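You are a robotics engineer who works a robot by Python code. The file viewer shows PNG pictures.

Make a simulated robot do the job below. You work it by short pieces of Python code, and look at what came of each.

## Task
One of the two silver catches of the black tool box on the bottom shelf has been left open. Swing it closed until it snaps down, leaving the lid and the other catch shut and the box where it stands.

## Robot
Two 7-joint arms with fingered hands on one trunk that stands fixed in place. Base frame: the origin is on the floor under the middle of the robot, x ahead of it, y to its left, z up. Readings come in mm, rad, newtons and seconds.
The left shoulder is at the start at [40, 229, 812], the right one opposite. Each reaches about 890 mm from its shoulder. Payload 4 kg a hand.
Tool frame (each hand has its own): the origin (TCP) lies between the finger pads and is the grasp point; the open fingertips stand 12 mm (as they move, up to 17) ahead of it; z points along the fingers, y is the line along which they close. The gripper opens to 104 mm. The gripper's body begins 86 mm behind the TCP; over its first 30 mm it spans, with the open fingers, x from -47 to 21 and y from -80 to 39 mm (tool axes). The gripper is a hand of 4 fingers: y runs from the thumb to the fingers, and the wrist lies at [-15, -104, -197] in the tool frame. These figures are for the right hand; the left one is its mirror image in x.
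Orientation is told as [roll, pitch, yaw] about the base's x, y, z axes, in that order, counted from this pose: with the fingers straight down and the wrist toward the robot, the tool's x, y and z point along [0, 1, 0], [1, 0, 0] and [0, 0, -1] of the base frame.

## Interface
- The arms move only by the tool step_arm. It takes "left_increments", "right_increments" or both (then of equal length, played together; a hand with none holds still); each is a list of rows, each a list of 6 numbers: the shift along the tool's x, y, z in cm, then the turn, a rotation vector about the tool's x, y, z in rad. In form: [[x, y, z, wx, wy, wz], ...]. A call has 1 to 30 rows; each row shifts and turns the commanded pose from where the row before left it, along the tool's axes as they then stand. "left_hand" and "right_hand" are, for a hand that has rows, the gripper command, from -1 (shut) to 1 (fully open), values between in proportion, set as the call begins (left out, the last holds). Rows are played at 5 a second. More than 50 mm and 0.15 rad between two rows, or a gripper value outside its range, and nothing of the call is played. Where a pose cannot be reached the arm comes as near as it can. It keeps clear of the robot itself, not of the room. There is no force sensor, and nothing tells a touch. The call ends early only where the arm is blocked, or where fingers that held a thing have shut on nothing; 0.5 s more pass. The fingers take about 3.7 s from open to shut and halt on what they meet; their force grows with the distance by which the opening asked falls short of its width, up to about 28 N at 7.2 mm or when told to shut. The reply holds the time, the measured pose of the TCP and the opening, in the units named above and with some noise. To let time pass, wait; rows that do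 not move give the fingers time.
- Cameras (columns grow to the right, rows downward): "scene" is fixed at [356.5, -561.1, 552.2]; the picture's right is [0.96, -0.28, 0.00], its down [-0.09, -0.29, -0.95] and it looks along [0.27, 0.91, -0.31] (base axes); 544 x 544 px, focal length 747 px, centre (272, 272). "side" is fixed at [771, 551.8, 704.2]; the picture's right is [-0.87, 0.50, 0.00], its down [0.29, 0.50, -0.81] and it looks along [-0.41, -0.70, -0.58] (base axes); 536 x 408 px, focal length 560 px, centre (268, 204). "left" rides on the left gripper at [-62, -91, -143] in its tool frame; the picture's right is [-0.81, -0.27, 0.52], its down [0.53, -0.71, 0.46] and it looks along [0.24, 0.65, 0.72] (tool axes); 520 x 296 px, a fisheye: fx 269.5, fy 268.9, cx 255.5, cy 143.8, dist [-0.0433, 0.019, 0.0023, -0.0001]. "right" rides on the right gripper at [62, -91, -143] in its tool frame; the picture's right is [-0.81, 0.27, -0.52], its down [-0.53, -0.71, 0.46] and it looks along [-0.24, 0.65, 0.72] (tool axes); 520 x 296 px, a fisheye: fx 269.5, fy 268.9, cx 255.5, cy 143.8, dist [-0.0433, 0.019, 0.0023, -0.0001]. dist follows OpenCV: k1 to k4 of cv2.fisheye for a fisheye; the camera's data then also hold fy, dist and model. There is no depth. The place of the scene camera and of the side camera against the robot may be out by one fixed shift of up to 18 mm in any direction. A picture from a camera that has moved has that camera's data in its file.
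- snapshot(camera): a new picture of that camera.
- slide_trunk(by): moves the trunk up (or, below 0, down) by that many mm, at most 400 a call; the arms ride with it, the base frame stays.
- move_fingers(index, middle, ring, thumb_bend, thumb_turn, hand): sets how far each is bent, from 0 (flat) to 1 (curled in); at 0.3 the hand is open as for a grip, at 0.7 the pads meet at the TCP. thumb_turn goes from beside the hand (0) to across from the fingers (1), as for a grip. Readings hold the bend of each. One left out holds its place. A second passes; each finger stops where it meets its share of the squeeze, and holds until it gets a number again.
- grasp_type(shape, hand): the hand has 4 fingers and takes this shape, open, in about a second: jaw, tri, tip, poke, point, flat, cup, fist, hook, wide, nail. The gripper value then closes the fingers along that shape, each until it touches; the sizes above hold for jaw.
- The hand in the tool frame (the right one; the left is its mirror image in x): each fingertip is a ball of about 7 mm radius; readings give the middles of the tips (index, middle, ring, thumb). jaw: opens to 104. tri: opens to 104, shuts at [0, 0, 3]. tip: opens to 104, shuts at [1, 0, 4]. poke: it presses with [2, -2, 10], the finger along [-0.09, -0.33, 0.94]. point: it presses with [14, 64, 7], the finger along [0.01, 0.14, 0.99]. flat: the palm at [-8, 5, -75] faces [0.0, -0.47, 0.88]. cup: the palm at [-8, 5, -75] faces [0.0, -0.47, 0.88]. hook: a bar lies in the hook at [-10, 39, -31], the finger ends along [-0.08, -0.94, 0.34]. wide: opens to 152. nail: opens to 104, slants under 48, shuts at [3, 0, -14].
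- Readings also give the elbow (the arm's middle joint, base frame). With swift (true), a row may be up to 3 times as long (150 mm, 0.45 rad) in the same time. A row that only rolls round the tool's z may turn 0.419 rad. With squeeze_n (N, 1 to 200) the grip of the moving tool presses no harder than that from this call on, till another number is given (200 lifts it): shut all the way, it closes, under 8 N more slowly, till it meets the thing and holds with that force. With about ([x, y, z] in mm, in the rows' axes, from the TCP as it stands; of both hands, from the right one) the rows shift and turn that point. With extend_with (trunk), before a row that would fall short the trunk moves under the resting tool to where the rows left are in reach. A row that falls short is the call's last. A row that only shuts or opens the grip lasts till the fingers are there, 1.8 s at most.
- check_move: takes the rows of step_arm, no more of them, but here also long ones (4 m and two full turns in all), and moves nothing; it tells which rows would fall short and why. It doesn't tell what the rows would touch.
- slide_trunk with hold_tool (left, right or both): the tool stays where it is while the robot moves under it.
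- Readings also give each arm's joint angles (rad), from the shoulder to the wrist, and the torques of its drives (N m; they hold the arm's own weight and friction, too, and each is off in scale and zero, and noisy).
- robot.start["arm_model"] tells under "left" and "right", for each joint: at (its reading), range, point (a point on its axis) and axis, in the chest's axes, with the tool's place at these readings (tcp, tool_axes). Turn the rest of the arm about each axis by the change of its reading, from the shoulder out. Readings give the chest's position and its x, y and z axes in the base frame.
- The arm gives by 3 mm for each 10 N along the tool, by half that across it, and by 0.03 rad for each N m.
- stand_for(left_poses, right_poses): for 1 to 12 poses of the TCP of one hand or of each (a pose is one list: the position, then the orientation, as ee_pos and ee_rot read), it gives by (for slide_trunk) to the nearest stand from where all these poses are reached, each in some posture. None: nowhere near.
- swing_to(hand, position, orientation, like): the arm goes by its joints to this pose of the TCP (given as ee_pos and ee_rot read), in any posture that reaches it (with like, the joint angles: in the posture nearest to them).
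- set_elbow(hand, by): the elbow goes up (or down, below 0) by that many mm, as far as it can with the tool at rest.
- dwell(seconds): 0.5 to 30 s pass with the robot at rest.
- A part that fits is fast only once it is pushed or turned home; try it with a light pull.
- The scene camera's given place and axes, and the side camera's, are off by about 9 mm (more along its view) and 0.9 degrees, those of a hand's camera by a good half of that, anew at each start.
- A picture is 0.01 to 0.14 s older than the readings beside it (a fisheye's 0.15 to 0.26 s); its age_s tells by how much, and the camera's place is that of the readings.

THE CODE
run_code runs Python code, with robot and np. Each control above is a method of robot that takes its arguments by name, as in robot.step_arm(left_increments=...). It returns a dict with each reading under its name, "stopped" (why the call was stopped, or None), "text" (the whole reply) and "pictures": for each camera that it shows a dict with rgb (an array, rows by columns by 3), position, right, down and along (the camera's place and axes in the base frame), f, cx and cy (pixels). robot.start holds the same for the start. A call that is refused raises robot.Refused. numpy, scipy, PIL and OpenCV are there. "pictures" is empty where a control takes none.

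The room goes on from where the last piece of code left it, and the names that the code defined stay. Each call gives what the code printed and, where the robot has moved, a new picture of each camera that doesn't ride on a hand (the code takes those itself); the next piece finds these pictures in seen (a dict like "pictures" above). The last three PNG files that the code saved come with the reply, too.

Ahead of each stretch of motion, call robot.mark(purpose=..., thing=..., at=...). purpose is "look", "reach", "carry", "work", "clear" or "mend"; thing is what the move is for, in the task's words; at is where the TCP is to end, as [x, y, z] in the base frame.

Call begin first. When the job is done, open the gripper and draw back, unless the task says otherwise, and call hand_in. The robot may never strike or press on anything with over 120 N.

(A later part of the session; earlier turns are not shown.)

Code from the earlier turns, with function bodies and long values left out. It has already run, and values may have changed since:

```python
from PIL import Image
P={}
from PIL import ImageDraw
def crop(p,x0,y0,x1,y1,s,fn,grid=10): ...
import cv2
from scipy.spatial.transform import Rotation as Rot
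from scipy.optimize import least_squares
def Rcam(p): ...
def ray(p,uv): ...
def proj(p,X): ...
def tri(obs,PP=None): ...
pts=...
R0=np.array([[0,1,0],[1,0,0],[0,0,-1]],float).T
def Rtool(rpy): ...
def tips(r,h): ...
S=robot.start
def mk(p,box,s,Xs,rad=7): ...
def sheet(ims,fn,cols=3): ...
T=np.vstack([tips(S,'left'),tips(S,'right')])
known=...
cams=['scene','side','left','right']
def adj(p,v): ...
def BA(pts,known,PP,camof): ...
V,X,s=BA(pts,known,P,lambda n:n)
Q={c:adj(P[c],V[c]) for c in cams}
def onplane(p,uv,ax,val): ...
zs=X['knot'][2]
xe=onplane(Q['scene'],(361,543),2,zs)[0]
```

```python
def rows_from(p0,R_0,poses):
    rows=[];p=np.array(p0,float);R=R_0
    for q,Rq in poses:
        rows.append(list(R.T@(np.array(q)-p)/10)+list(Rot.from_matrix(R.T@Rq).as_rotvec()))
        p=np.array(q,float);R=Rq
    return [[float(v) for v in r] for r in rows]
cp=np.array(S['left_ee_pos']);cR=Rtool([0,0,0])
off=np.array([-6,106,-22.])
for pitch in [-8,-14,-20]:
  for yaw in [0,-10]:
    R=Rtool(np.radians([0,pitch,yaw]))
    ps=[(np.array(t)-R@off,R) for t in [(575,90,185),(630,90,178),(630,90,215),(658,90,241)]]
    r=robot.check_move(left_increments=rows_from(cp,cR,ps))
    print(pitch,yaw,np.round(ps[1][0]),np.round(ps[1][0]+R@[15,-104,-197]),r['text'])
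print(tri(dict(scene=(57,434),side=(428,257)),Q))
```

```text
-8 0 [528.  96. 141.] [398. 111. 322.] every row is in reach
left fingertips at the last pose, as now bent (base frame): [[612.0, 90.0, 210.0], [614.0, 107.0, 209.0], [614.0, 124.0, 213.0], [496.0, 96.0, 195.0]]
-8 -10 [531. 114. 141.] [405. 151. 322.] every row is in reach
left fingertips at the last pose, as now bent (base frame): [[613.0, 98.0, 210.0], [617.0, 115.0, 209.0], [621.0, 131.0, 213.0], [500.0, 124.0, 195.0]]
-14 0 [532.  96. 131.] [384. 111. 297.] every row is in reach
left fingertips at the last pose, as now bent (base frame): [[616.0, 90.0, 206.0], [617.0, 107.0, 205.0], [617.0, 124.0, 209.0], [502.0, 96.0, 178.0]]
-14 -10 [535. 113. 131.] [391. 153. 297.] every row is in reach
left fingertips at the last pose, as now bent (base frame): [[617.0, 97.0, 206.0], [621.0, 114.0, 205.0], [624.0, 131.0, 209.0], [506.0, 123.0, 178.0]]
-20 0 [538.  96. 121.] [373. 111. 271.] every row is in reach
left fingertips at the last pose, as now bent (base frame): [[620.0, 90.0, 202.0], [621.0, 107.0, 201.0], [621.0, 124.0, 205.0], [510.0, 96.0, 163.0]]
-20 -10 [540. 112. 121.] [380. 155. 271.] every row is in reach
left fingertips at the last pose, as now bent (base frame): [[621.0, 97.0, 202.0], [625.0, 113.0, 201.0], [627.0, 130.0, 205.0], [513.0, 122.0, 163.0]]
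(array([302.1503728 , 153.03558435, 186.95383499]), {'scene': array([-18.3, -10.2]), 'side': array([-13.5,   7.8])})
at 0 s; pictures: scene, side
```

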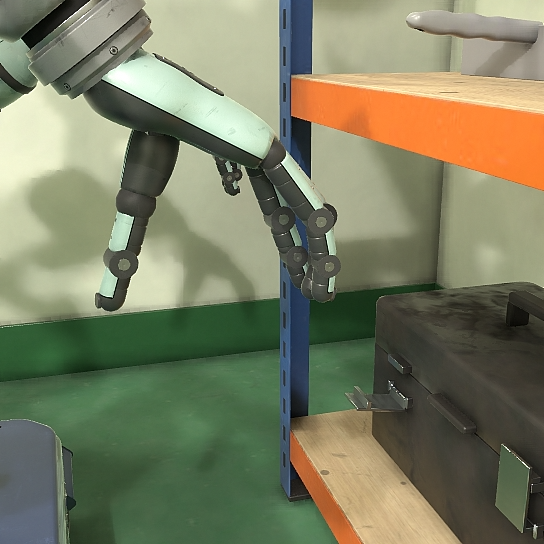

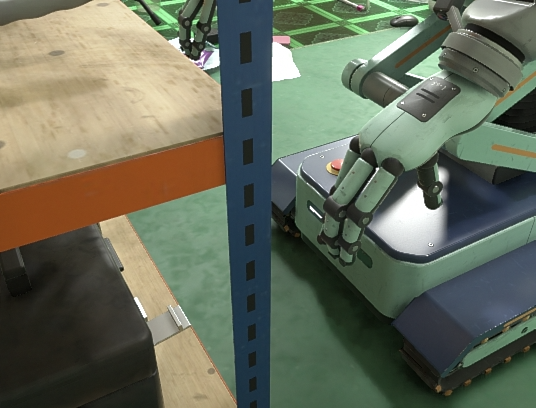

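```python
from scipy.spatial.transform import Slerp
def ease(n): 
    t=np.arange(1,n+1)/n; return t*t*(3-2*t)
def line(p0,Ra,p1,Rb,n):
    sl=Slerp([0,1],Rot.from_matrix([Ra,Rb]))
    return [(np.array(p0)+(np.array(p1)-p0)*t,sl(min(t,1)).as_matrix()) for t in ease(n)]
def go(poses,**k):
    global cp,cR,last
    r=robot.step_arm(left_increments=rows_from(cp,cR,poses),**k)
    cp,cR=np.array(poses[-1][0],float),poses[-1][1]; last=r
    show(r); return r
def show(r):
    print('stopped',r['stopped'],'t',r['time'],'pos',r['left_ee_pos'],'cmd',np.round(cp,1),'rot',r['left_ee_rot'])
    print(' bend',r['left_bend'],'tips',r['left_fingertips'],'\n base tips',np.round(tips(r,'left'),1).tolist(),'\n tq',r['left_joint torques'],'q',r['left_joint angles'],'chest',r['chest position'])
R1=Rtool(np.radians([0,-16,0]));p1=np.array([488,97,138.])
ps=line(cp,cR,p1,R1,14)
ck=robot.check_move(left_increments=rows_from(cp,cR,ps));print(ck['text'])
if 'every row is in reach' in ck['text']:
    robot.mark(purpose='reach',thing='open silver catch of the black tool box',at=p1.tolist())
    go(ps)
    last=robot.move_fingers(index=0,middle=0.9,ring=0.9,hand='left');show(last)
def snap(tag):
    o={}
    for c in cams:
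        r=robot.snapshot(camera=c); o[c]=adj(r['pictures'][c],V[c]); P[c+tag]=r['pictures'][c]
    return o,r
Q1,r1=snap('1');show(r1)
T1=tips(r1,'left')
mk(Q1['left'],(0,0,520,296),2,T1).save('a.png')
mk(Q1['scene'],(220,330,430,480),5,T1).save('b.png')
```

```text
every row is in reach
left fingertips at the last pose, as now bent (base frame): [[543.0, 91.0, 152.0], [544.0, 108.0, 151.0], [544.0, 125.0, 155.0], [430.0, 97.0, 120.0]]
stopped None t 5.8 pos [488.3, 98.3, 138.8] cmd [488.  97. 138.] rot [-0.004, -0.275, 0.0]
 bend [0.3, 0.3, 0.3, 0.3, 0.97] tips [[-6.5, 58.2, 3.6], [10.1, 59.4, 3.9], [28.6, 60.4, 0.0], [-0.2, -59.0, 1.8]] 
 base tips [[545.3, 91.8, 151.2], [546.5, 108.4, 151.1], [546.5, 126.9, 155.1], [432.0, 98.1, 121.0]] 
 tq [11.21, -0.85, 2.45, 4.42, -0.48, 0.01, 0.0] q [0.372, 0.307, -1.276, 1.093, -0.689, -0.757, 1.799] chest [10.9, 0.6, 812.3]
stopped None t 7.1 pos [488.2, 98.1, 138.7] cmd [488.  97. 138.] rot [-0.004, -0.275, 0.0]
 bend [0.13, 0.73, 0.71, 0.33, 0.97] tips [[-10.1, 82.2, -10.9], [11.7, 7.0, -6.2], [27.6, 6.4, -3.8], [-0.2, -59.0, 1.8]] 
 base tips [[564.3, 88.0, 171.6], [493.3, 109.8, 146.5], [493.4, 125.7, 144.0], [431.9, 97.9, 120.9]] 
 tq [11.77, -0.89, 2.24, 4.41, -0.5, -0.03, -0.02] q [0.37, 0.307, -1.276, 1.093, -0.689, -0.757, 1.799] chest [11.0, 0.6, 812.3]
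Traceback (most recent call last):
  File "code8", line 28, in <module>
    Q1,r1=snap('1');show(r1)
                    ~~~~^^^^
  File "code8", line 14, in show
    print('stopped',r['stopped'],'t',r['time'],'pos',r['left_ee_pos'],'cmd',np.round(cp,1),'rot',r['left_ee_rot'])
                                     ~^^^^^^^^
KeyError: 'time'
at 7 s; pictures: scene, side
```

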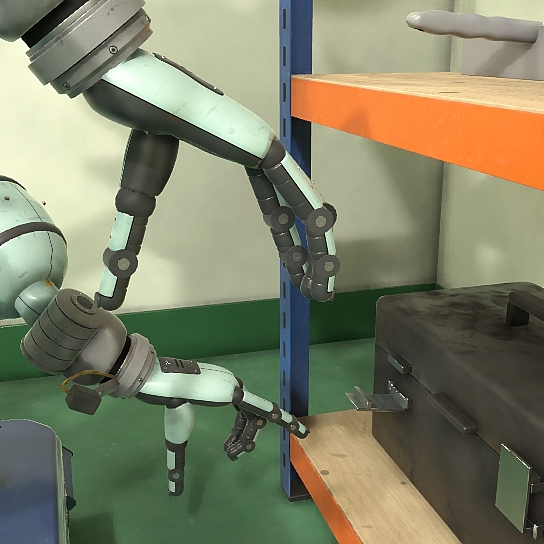

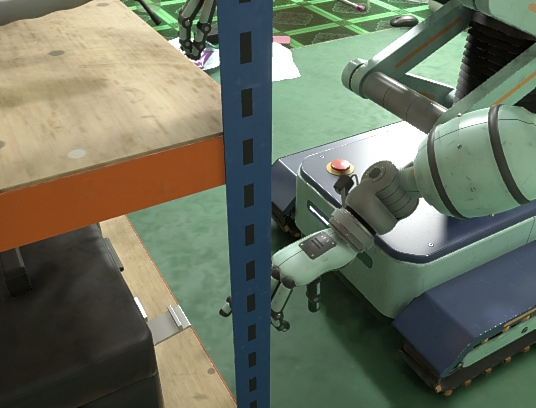

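```python
print(last['text'])
Q1,r1=snap('1');print(r1['text'])
T1=tips(last,'left')
mk(Q1['left'],(0,0,520,296),2,list(T1)).save('a.png')
mk(Q1['scene'],(220,350,430,480),6,T1).save('b.png')
mk(Q1['side'],(120,270,260,360),8,T1).save('c.png')
for k in X: print(k,np.round(proj(Q1['left'],X[k]),1))
```

```text
time: 7.1
left_ee_pos: [488.2, 98.1, 138.7]
left_ee_rot: [-0.004, -0.275, 0.0]
left_finger_gap: 127.4
left_shape: fingers
left_bend: [0.13, 0.73, 0.71, 0.33, 0.97]
left_fingertips: [[-10.1, 82.2, -10.9], [11.7, 7.0, -6.2], [27.6, 6.4, -3.8], [-0.2, -59.0, 1.8]]
left_joint angles: [0.37, 0.307, -1.276, 1.093, -0.689, -0.757, 1.799]
left_joint torques: [11.77, -0.89, 2.24, 4.41, -0.5, -0.03, -0.02]
left_elbow: [171.4, 305.7, 500.2]
right_ee_pos: [423.1, -156.6, 421.9]
right_ee_rot: [-0.001, 0.0, -0.002]
right_finger_gap: 103.9
right_shape: jaw
right_bend: [0.3, 0.3, 0.3, 0.3, 0.97]
right_fingertips: [[6.2, 58.2, 3.0], [-11.4, 59.1, 3.7], [-28.3, 59.3, 0.1], [-0.6, -59.4, 2.2]]
right_joint angles: [0.035, 0.353, -0.433, 2.267, 0.01, -1.562, 0.552]
right_joint torques: [10.15, 2.62, 1.8, 9.51, -0.23, 0.72, 0.04]
right_elbow: [79.2, -336.0, 483.6]
trunk travel left (down, up): [-17.0, 490.0]
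chest position: [11.0, 0.6, 812.3]
chest axes: [[0.9999, 0.0, -0.0133], [0.0, 1.0, 0.0], [0.0133, 0.0, 0.9999]]
taken
tipL [194.4  69.9]
tipR [224.1  46.9]
keepL [177.2  31.2]
keepR [201.4  12.1]
rootL [203.3  61.4]
rootR [227.9  42.8]
cTL [331.3 -81.6]
cBL [355.9 -41.7]
cBR [378.5 -52.5]
boxBL [208.6 131.2]
knot [249.4 143.7]
cTR [355.8 -93.1]
knot2 [271.5  93.1]
boxBR [428.3  -9. ]
at 7 s; pictures: a.png, b.png, c.png
```

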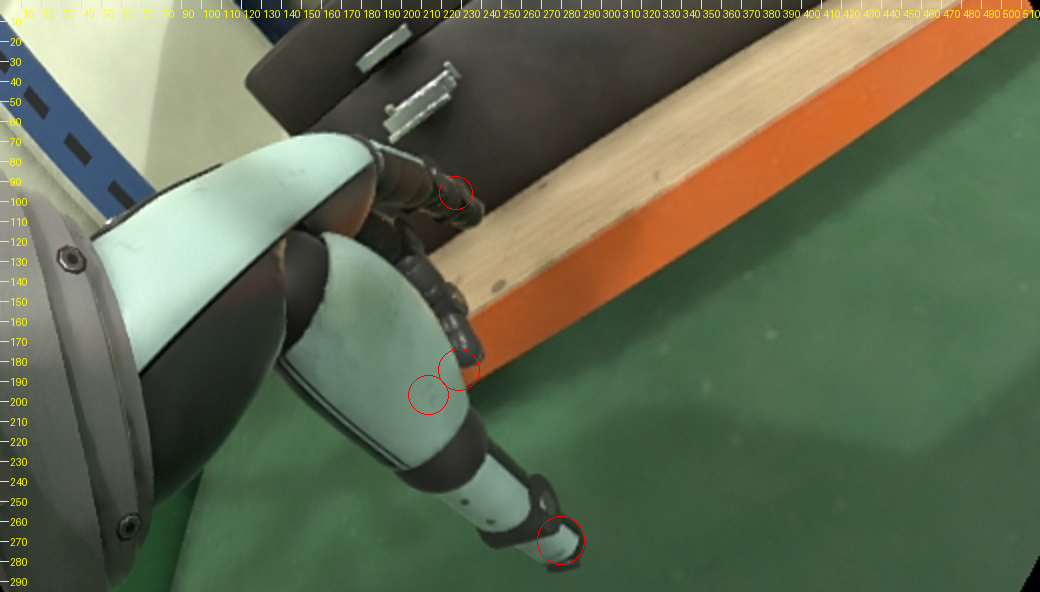

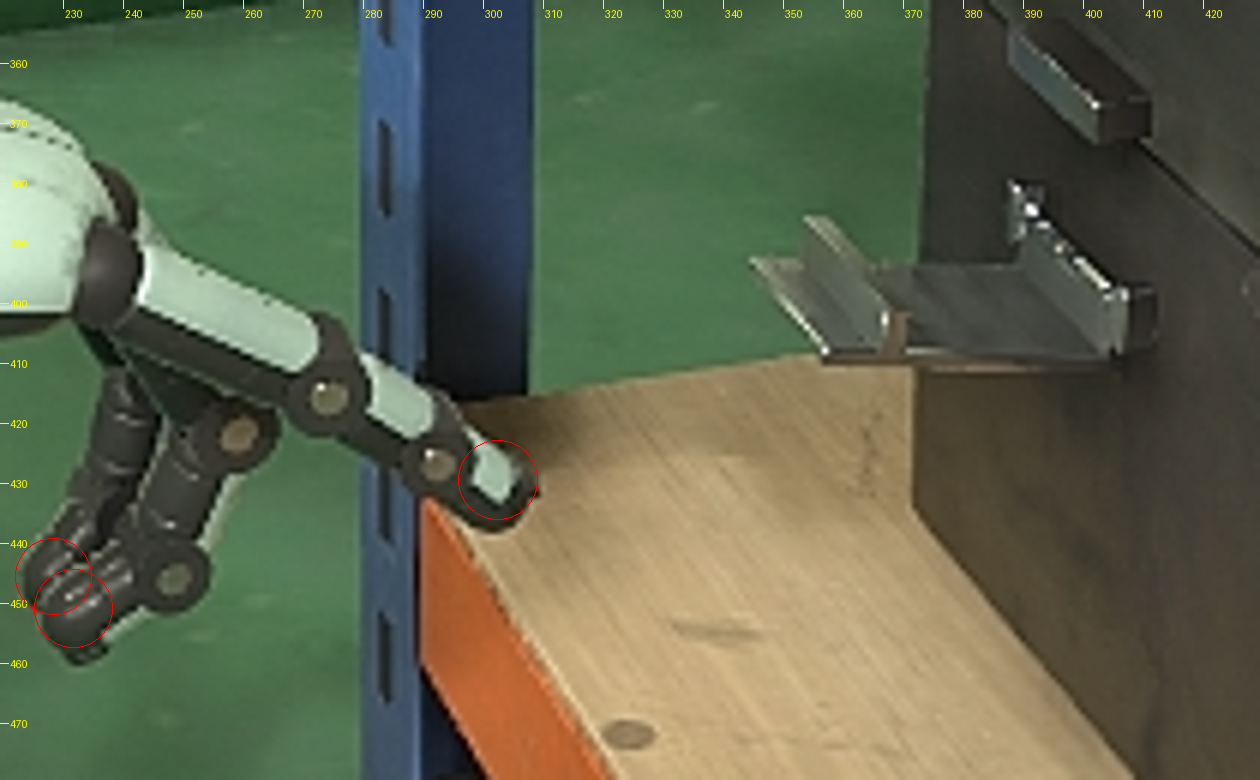

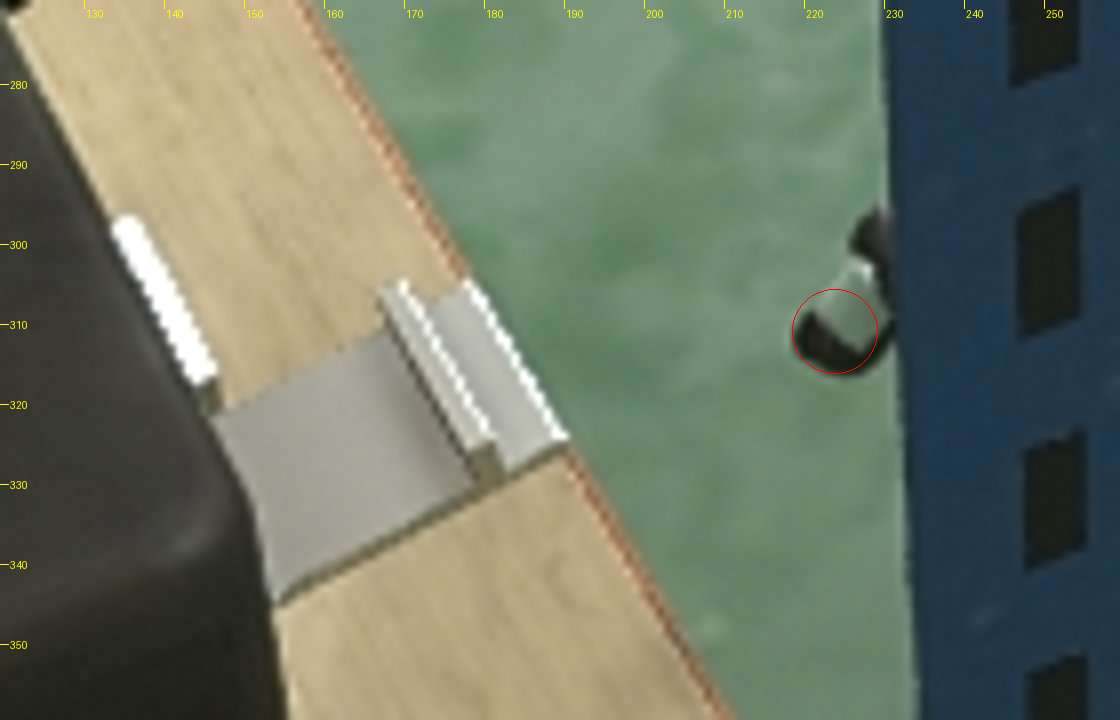

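```python
p2=cp+[26,4,-15]
robot.mark(purpose='reach',thing='open silver catch of the black tool box',at=p2.tolist())
go(line(cp,cR,p2,cR,4))
Q2,_=snap('2');T2=tips(last,'left')
mk(Q2['left'],(150,0,300,130),6,list(T2)).save('a.png')
mk(Q2['scene'],(220,350,430,480),6,T2).save('b.png')
mk(Q2['side'],(120,270,260,360),8,T2).save('c.png')
```

```text
stopped None t 8.5 pos [515.7, 101.7, 122.5] cmd [514. 101. 123.] rot [-0.004, -0.275, 0.0]
 bend [0.0, 0.9, 0.88, 0.3, 0.97] tips [[-11.7, 96.3, -24.8], [9.7, -14.5, -38.8], [24.2, -19.3, -36.2], [0.0, -59.8, 2.4]] 
 base tips [[601.6, 90.1, 172.6], [491.2, 111.6, 155.9], [487.3, 126.0, 152.0], [458.8, 101.7, 104.0]] 
 tq [12.22, -1.14, 2.0, 4.35, -0.36, -0.15, -0.03] q [0.417, 0.227, -1.262, 0.895, -0.742, -0.656, 1.869] chest [11.0, 0.6, 812.3]
at 9 s; pictures: scene, side, a.png, b.png, c.png
```

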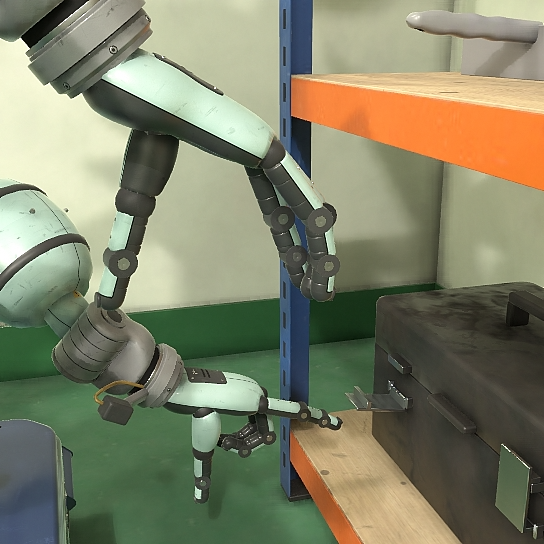

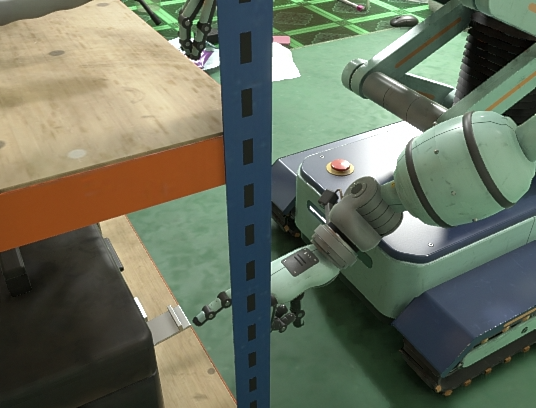

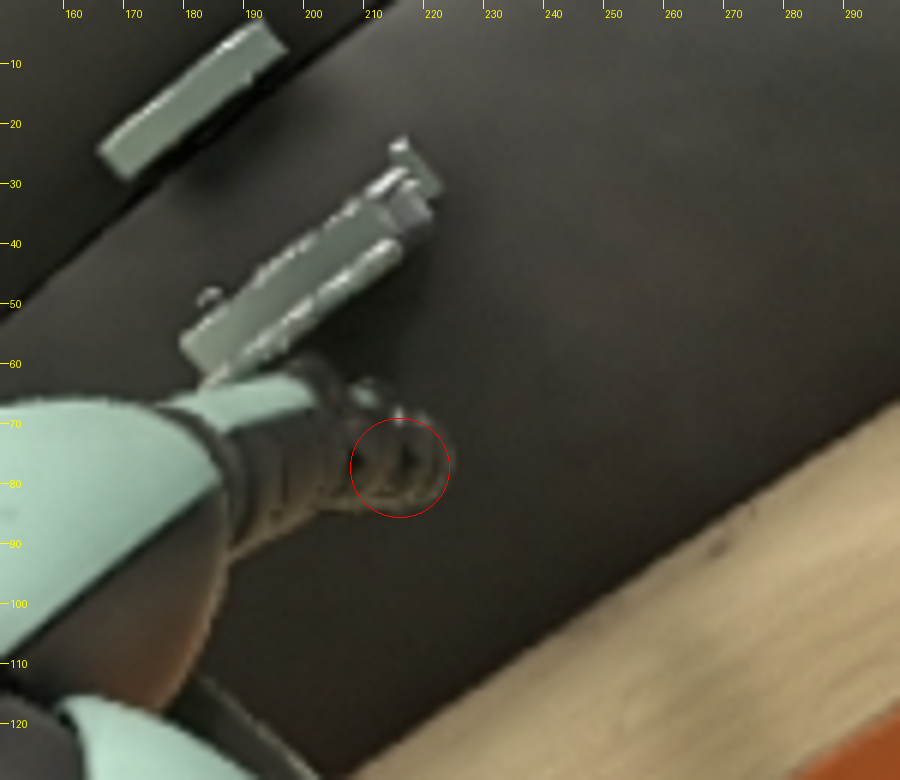

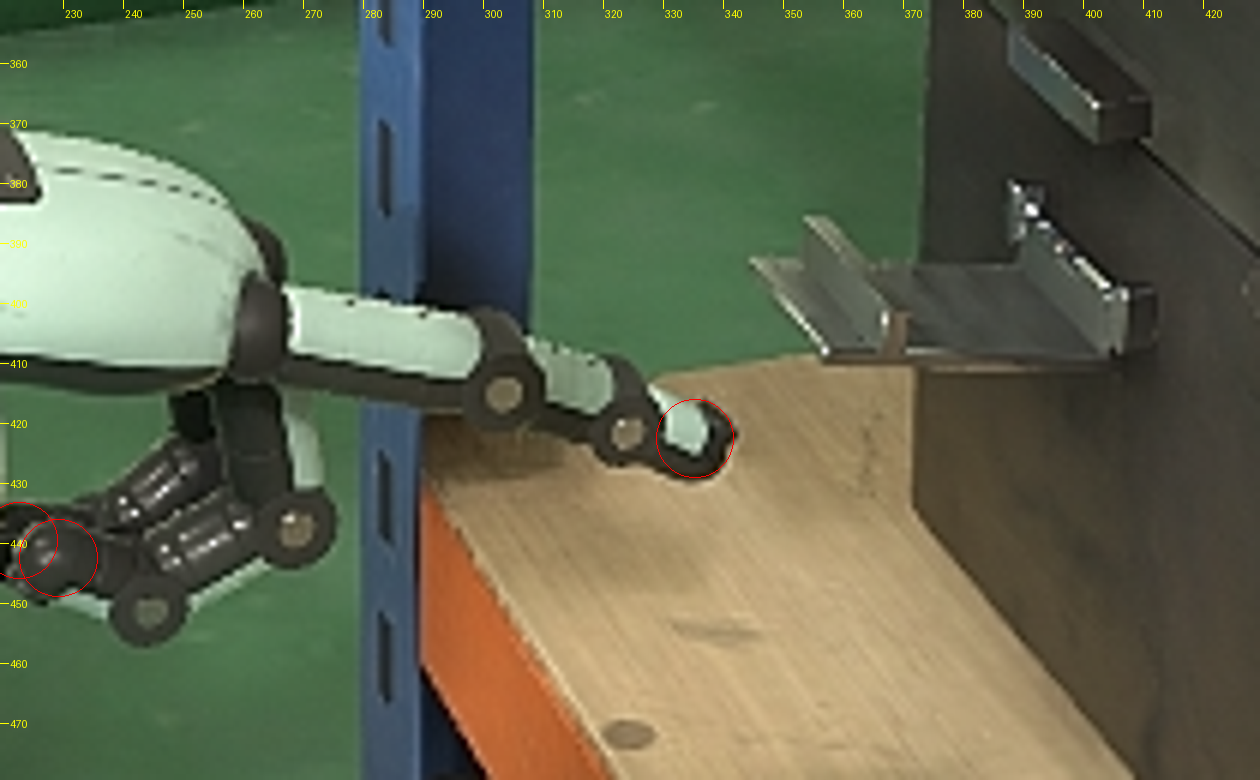

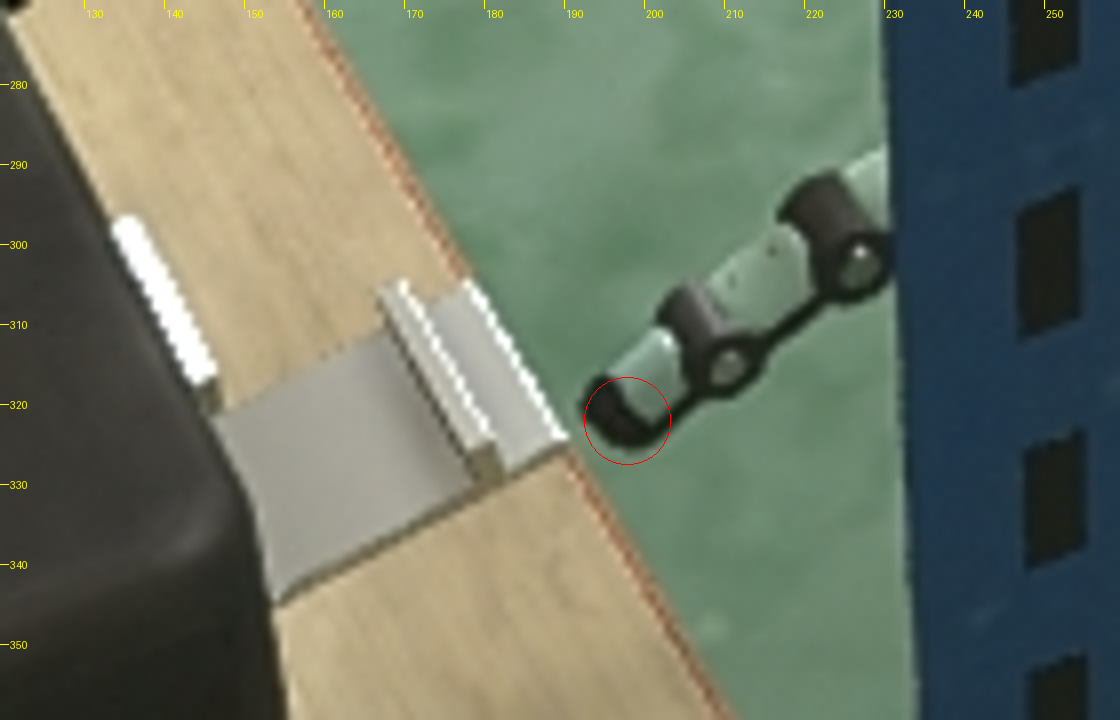

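```python
toff=np.array([87,-10.9,50.])
H=np.array([674,195.3])
def ball(th,s=45.5,n=19):
    t=np.radians(th);q=H+s*np.array([-np.sin(t),np.cos(t)])+n*np.array([-np.cos(t),-np.sin(t)])
    return np.array([q[0],90.5,q[1]])
path=[np.array([608,90.3,173.5]),np.array([617,90.5,175.5]),np.array([624,90.5,179.5])]+[ball(t) for t in [78,69,60,51,42,33,25,18,12,7,3,0]]
print(np.round(path,1))
ps=[(t-toff,cR) for t in path]
ck=robot.check_move(left_increments=rows_from(cp,cR,ps));print(ck['text'])
if 'every row is in reach' in ck['text']:
    robot.mark(purpose='work',thing='open silver catch of the black tool box',at=ps[-1][0].tolist())
    go(ps)
Q3,_=snap('3');T3=tips(last,'left')
mk(Q3['left'],(150,0,300,150),6,list(T3)).save('a.png')
mk(Q3['scene'],(335,325,425,415),11,T3).save('b.png')
mk(Q3['side'],(115,260,205,350),11,T3).save('c.png')
```

```text
[[608.   90.3 173.5]
 [617.   90.5 175.5]
 [624.   90.5 179.5]
 [625.5  90.5 186.2]
 [624.7  90.5 193.9]
 [625.1  90.5 201.6]
 [626.7  90.5 209.2]
 [629.4  90.5 216.4]
 [633.3  90.5 223.1]
 [637.6  90.5 228.5]
 [641.9  90.5 232.7]
 [646.   90.5 235.9]
 [649.6  90.5 238.1]
 [652.6  90.5 239.7]
 [655.   90.5 240.8]]
every row is in reach
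left fingertips at the last pose, as now bent (base frame): [[652.0, 90.0, 242.0], [543.0, 111.0, 225.0], [538.0, 126.0, 222.0], [510.0, 102.0, 173.0]]
stopped None t 12.0 pos [566.7, 101.2, 190.0] cmd [568.  101.4 190.8] rot [-0.004, -0.275, 0.0]
 bend [0.0, 0.9, 0.9, 0.3, 0.97] tips [[-10.5, 96.3, -24.5], [9.7, -14.5, -38.8], [23.9, -16.7, -43.0], [0.0, -59.8, 2.4]] 
 base tips [[652.7, 90.8, 239.8], [542.2, 111.1, 223.4], [539.0, 125.3, 226.8], [509.8, 101.2, 171.5]] 
 tq [14.87, -0.11, 2.91, 4.39, -0.48, 0.12, 0.02] q [0.52, 0.309, -1.251, 1.098, -0.459, -0.728, 1.606] chest [11.0, 0.6, 812.5]
at 12 s; pictures: scene, side, a.png, b.png, c.png
```

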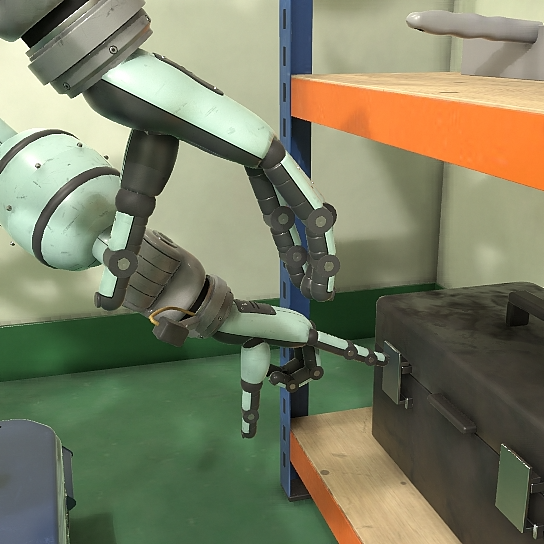

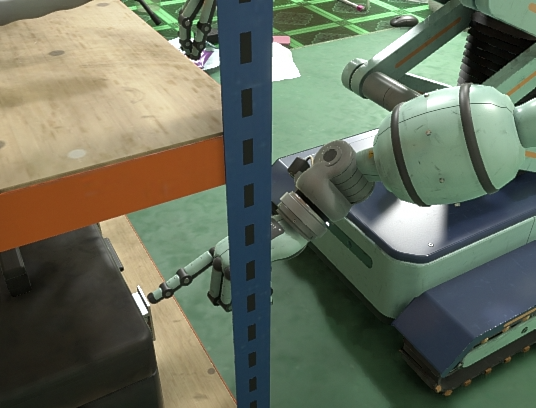

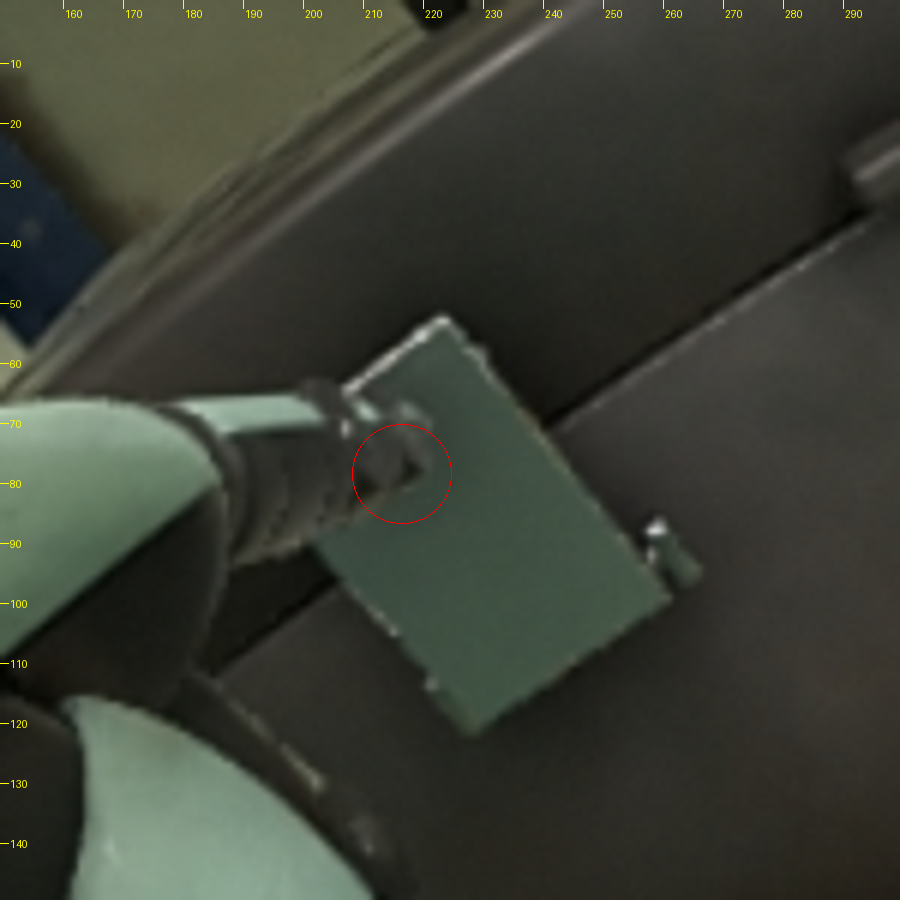

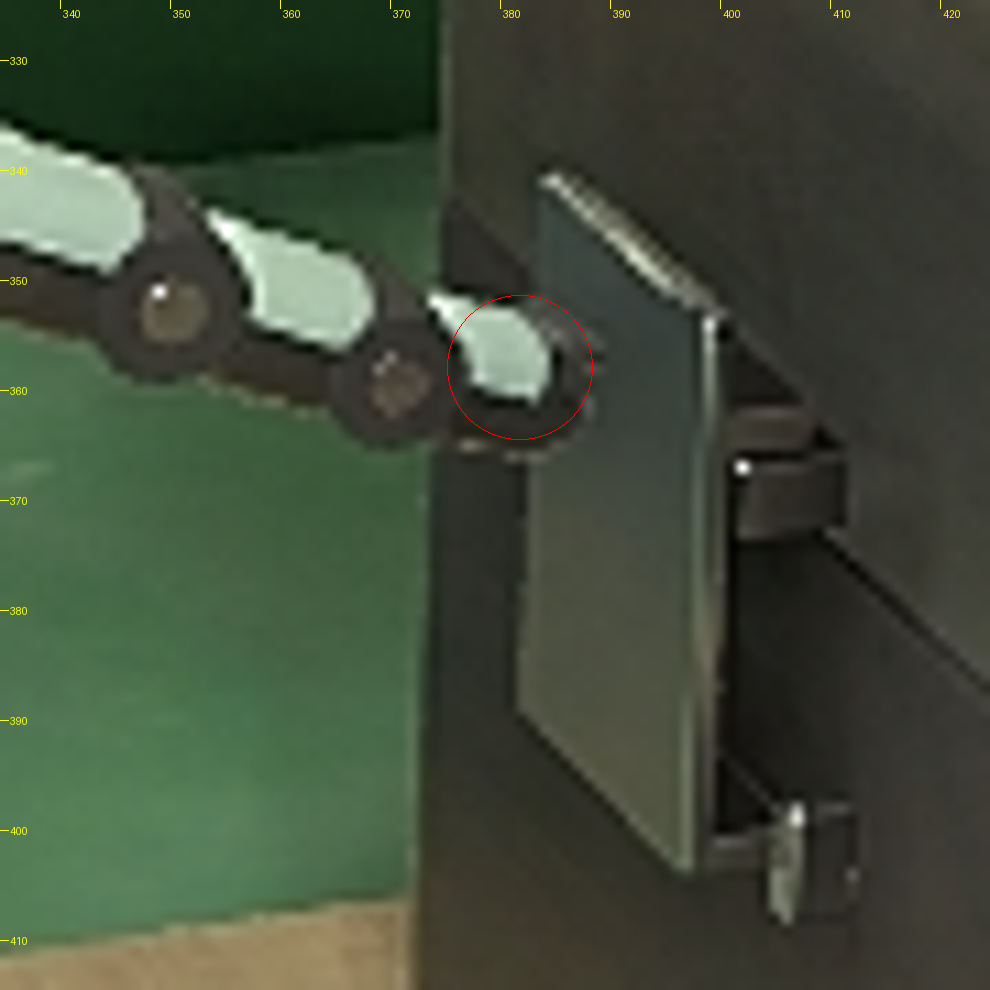

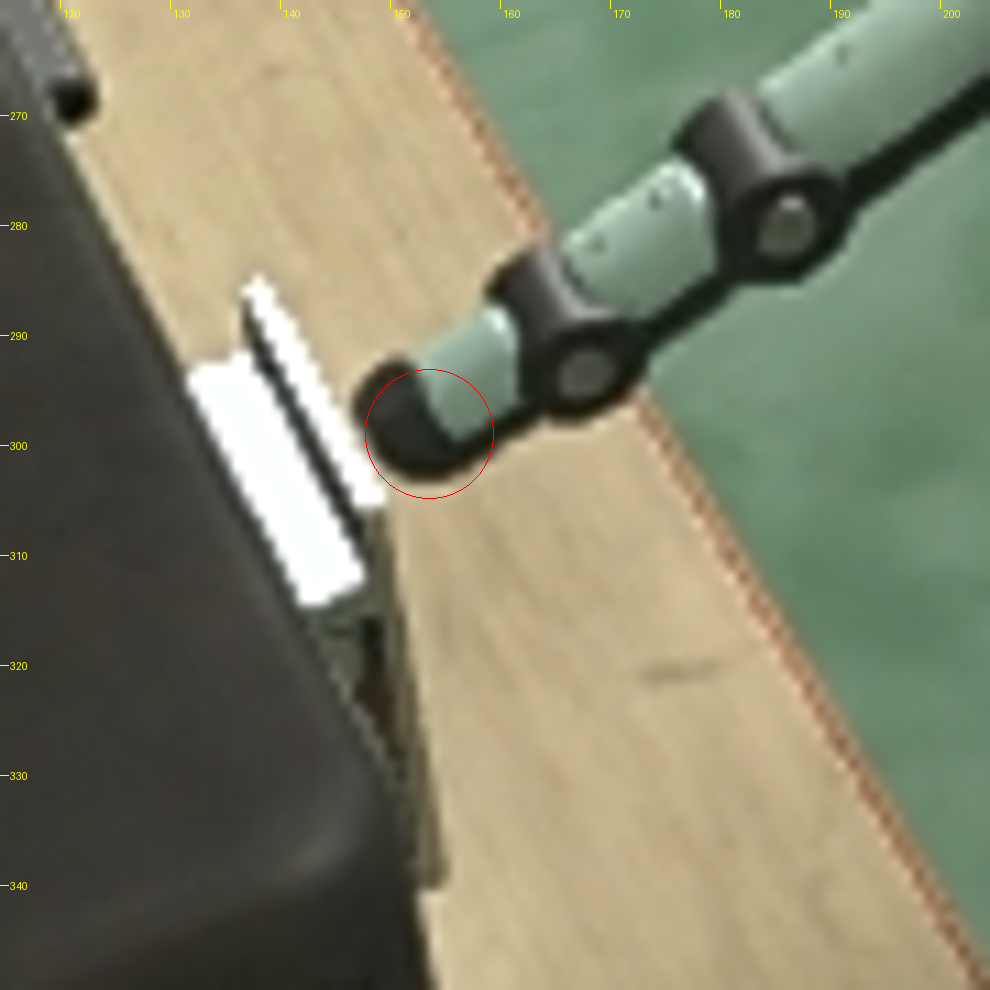

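```python
for nm,uv,y in [('TL',(383.8,341),109.3),('BL',(381.5,389),109.3),('TR',(398.7,354),71.8),('BR',(396.5,403.7),71.8),
                ('other TL',(500.7,444),-114.7),('other BL',(494.5,505),-114.7),('other TR',(528.7,468),-152.5),('other BR',(521.7,532.5),-152.5)]:
    print(nm,np.round(onplane(Q3['scene'],uv,1,y),1))
print(tri(dict(scene=(398.7,354),left=(223.5,52),side=(138.3,284.5)),Q3))
print(tri(dict(scene=(396.5,403.7),left=(261.5,99)),Q3))
sheet([crop(P['scene'],360,280,544,544,3,'/tmp/t.jpg',50),crop(P['scene3'],360,280,544,544,3,'/tmp/t.jpg',50)],'a.png')
crop(P['right3'],70,0,270,170,5,'b.png',20)
```

```text
TL [663.1 109.3 250.2]
BL [662.6 109.3 193.6]
TR [662.5  71.8 250.8]
BR [662.6  71.8 194.3]
other TL [ 661.8 -114.7  250.7]
other BL [ 661.4 -114.7  194.4]
other TR [ 661.4 -152.5  251.6]
other BR [ 661.3 -152.5  194.7]
(array([662.89214305,  72.6516002 , 251.72506172]), {'scene': array([ 0. , -1.2]), 'left': array([1.3, 0.2]), 'side': array([0.2, 0.3])})
(array([663.48004137,  73.21909106, 194.09108264]), {'scene': array([ 0.1, -0.5]), 'left': array([0.5, 0.4])})
at 12 s; pictures: a.png, b.png
```

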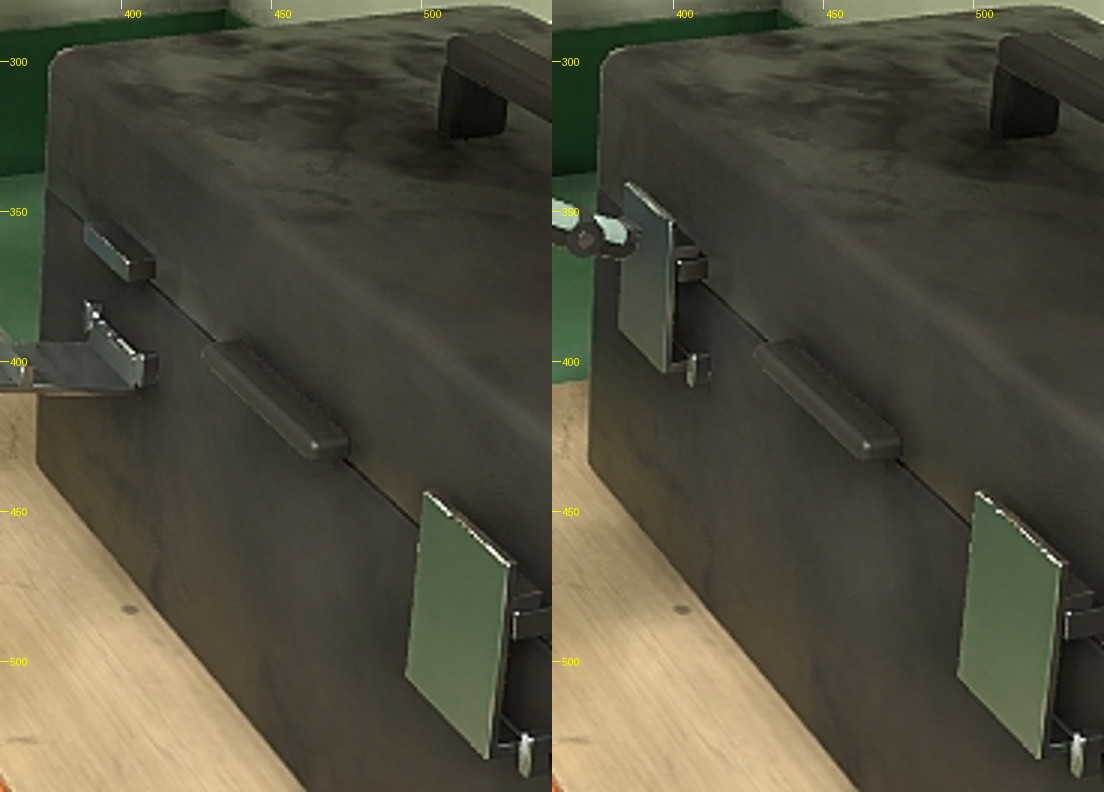

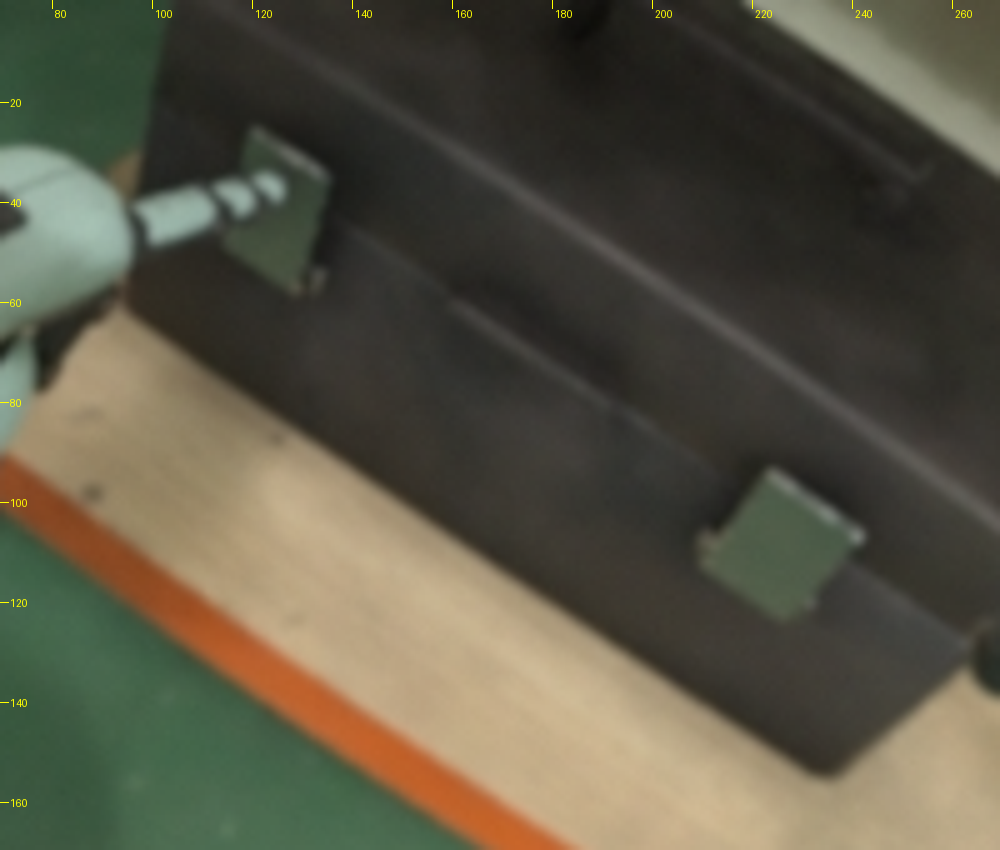

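```python
p4=np.array([465,110,240.])
robot.mark(purpose='clear',thing='silver catch of the black tool box',at=p4.tolist())
go(line(cp,cR,p4,cR,8),left_hand=1)
Q4,_=snap('4')
sheet([crop(P['scene3'],365,325,425,415,9,'/tmp/t.jpg'),crop(P['scene4'],365,325,425,415,9,'/tmp/t.jpg')],'a.png')
crop(P['left4'],0,0,520,296,2,'b.png',50)
crop(P['right4'],70,0,270,170,5,'c.png',20)
```

```text
stopped None t 14.0 pos [464.5, 111.8, 243.1] cmd [465. 110. 240.] rot [-0.004, -0.275, 0.0]
 bend [0.31, 0.3, 0.3, 0.3, 0.97] tips [[-6.2, 57.6, 3.2], [10.7, 59.4, 4.4], [28.2, 58.9, -0.6], [0.0, -59.8, 2.4]] 
 base tips [[520.8, 105.6, 255.7], [522.9, 122.5, 255.0], [521.1, 140.0, 259.6], [407.6, 111.8, 224.6]] 
 tq [10.95, 2.19, 3.24, 5.09, -0.67, 0.13, -0.01] q [0.372, 0.545, -1.281, 1.646, -0.466, -1.026, 1.559] chest [10.9, 0.6, 812.5]
at 14 s; pictures: scene, side, a.png, b.png, c.png
```

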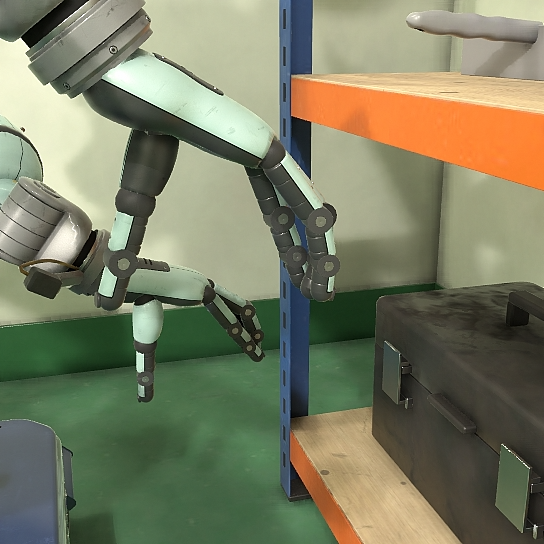

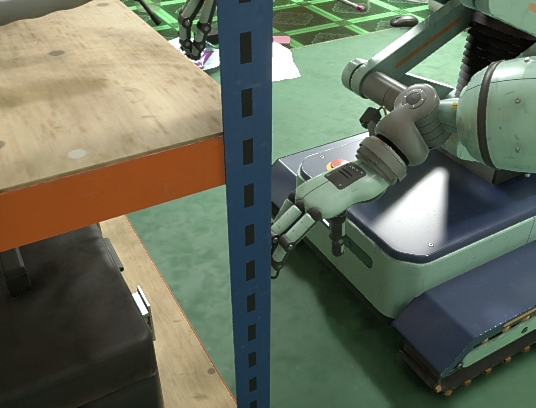

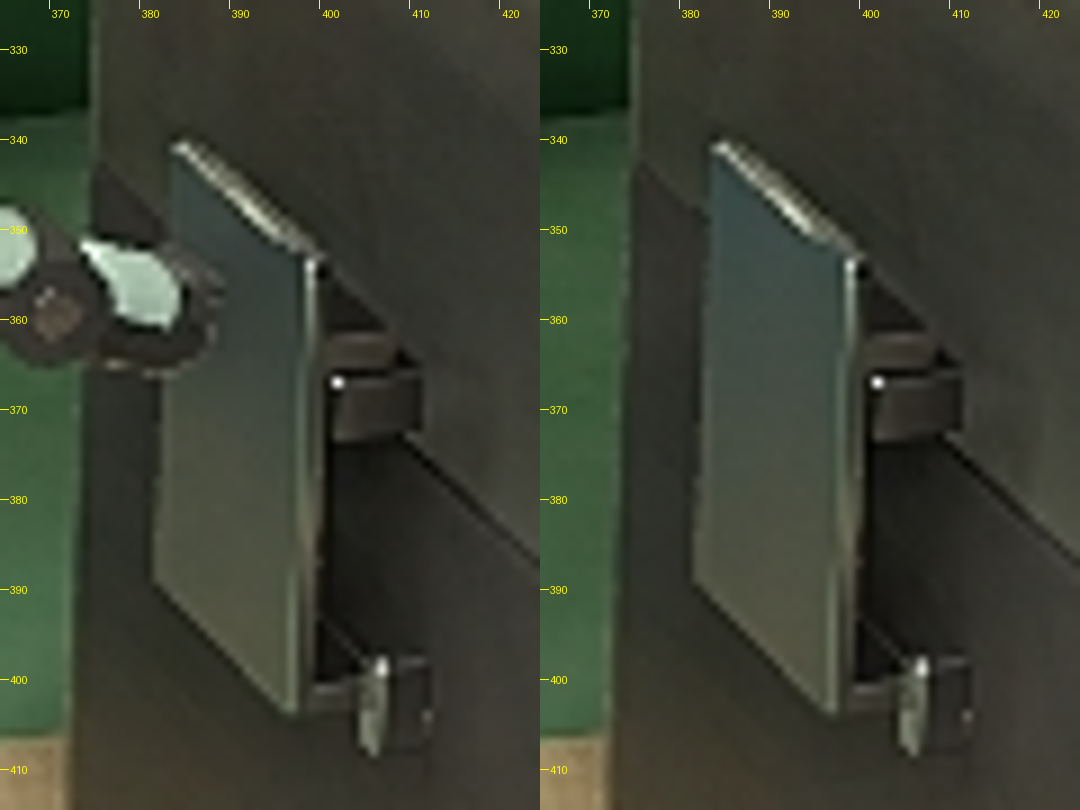

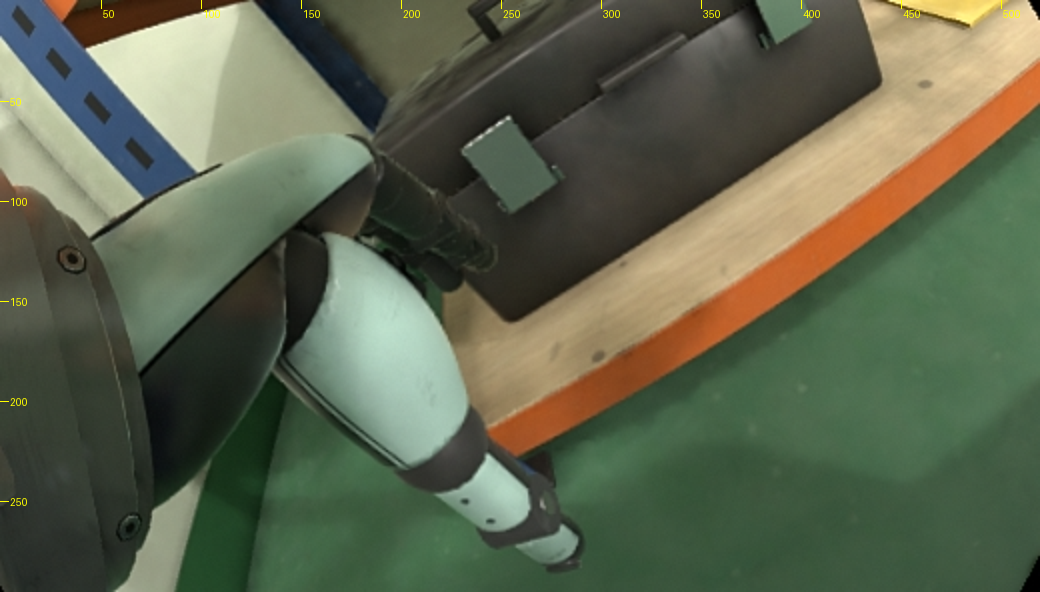

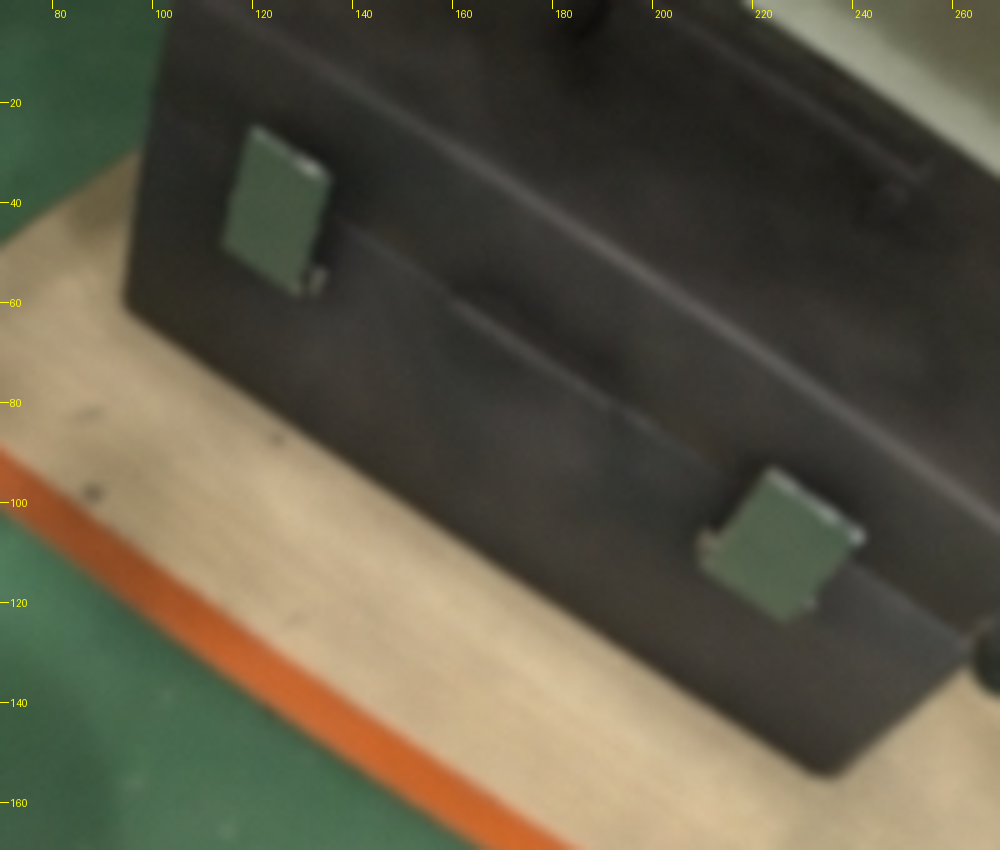

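Request:
hand_in()

```text
Handed in.
```

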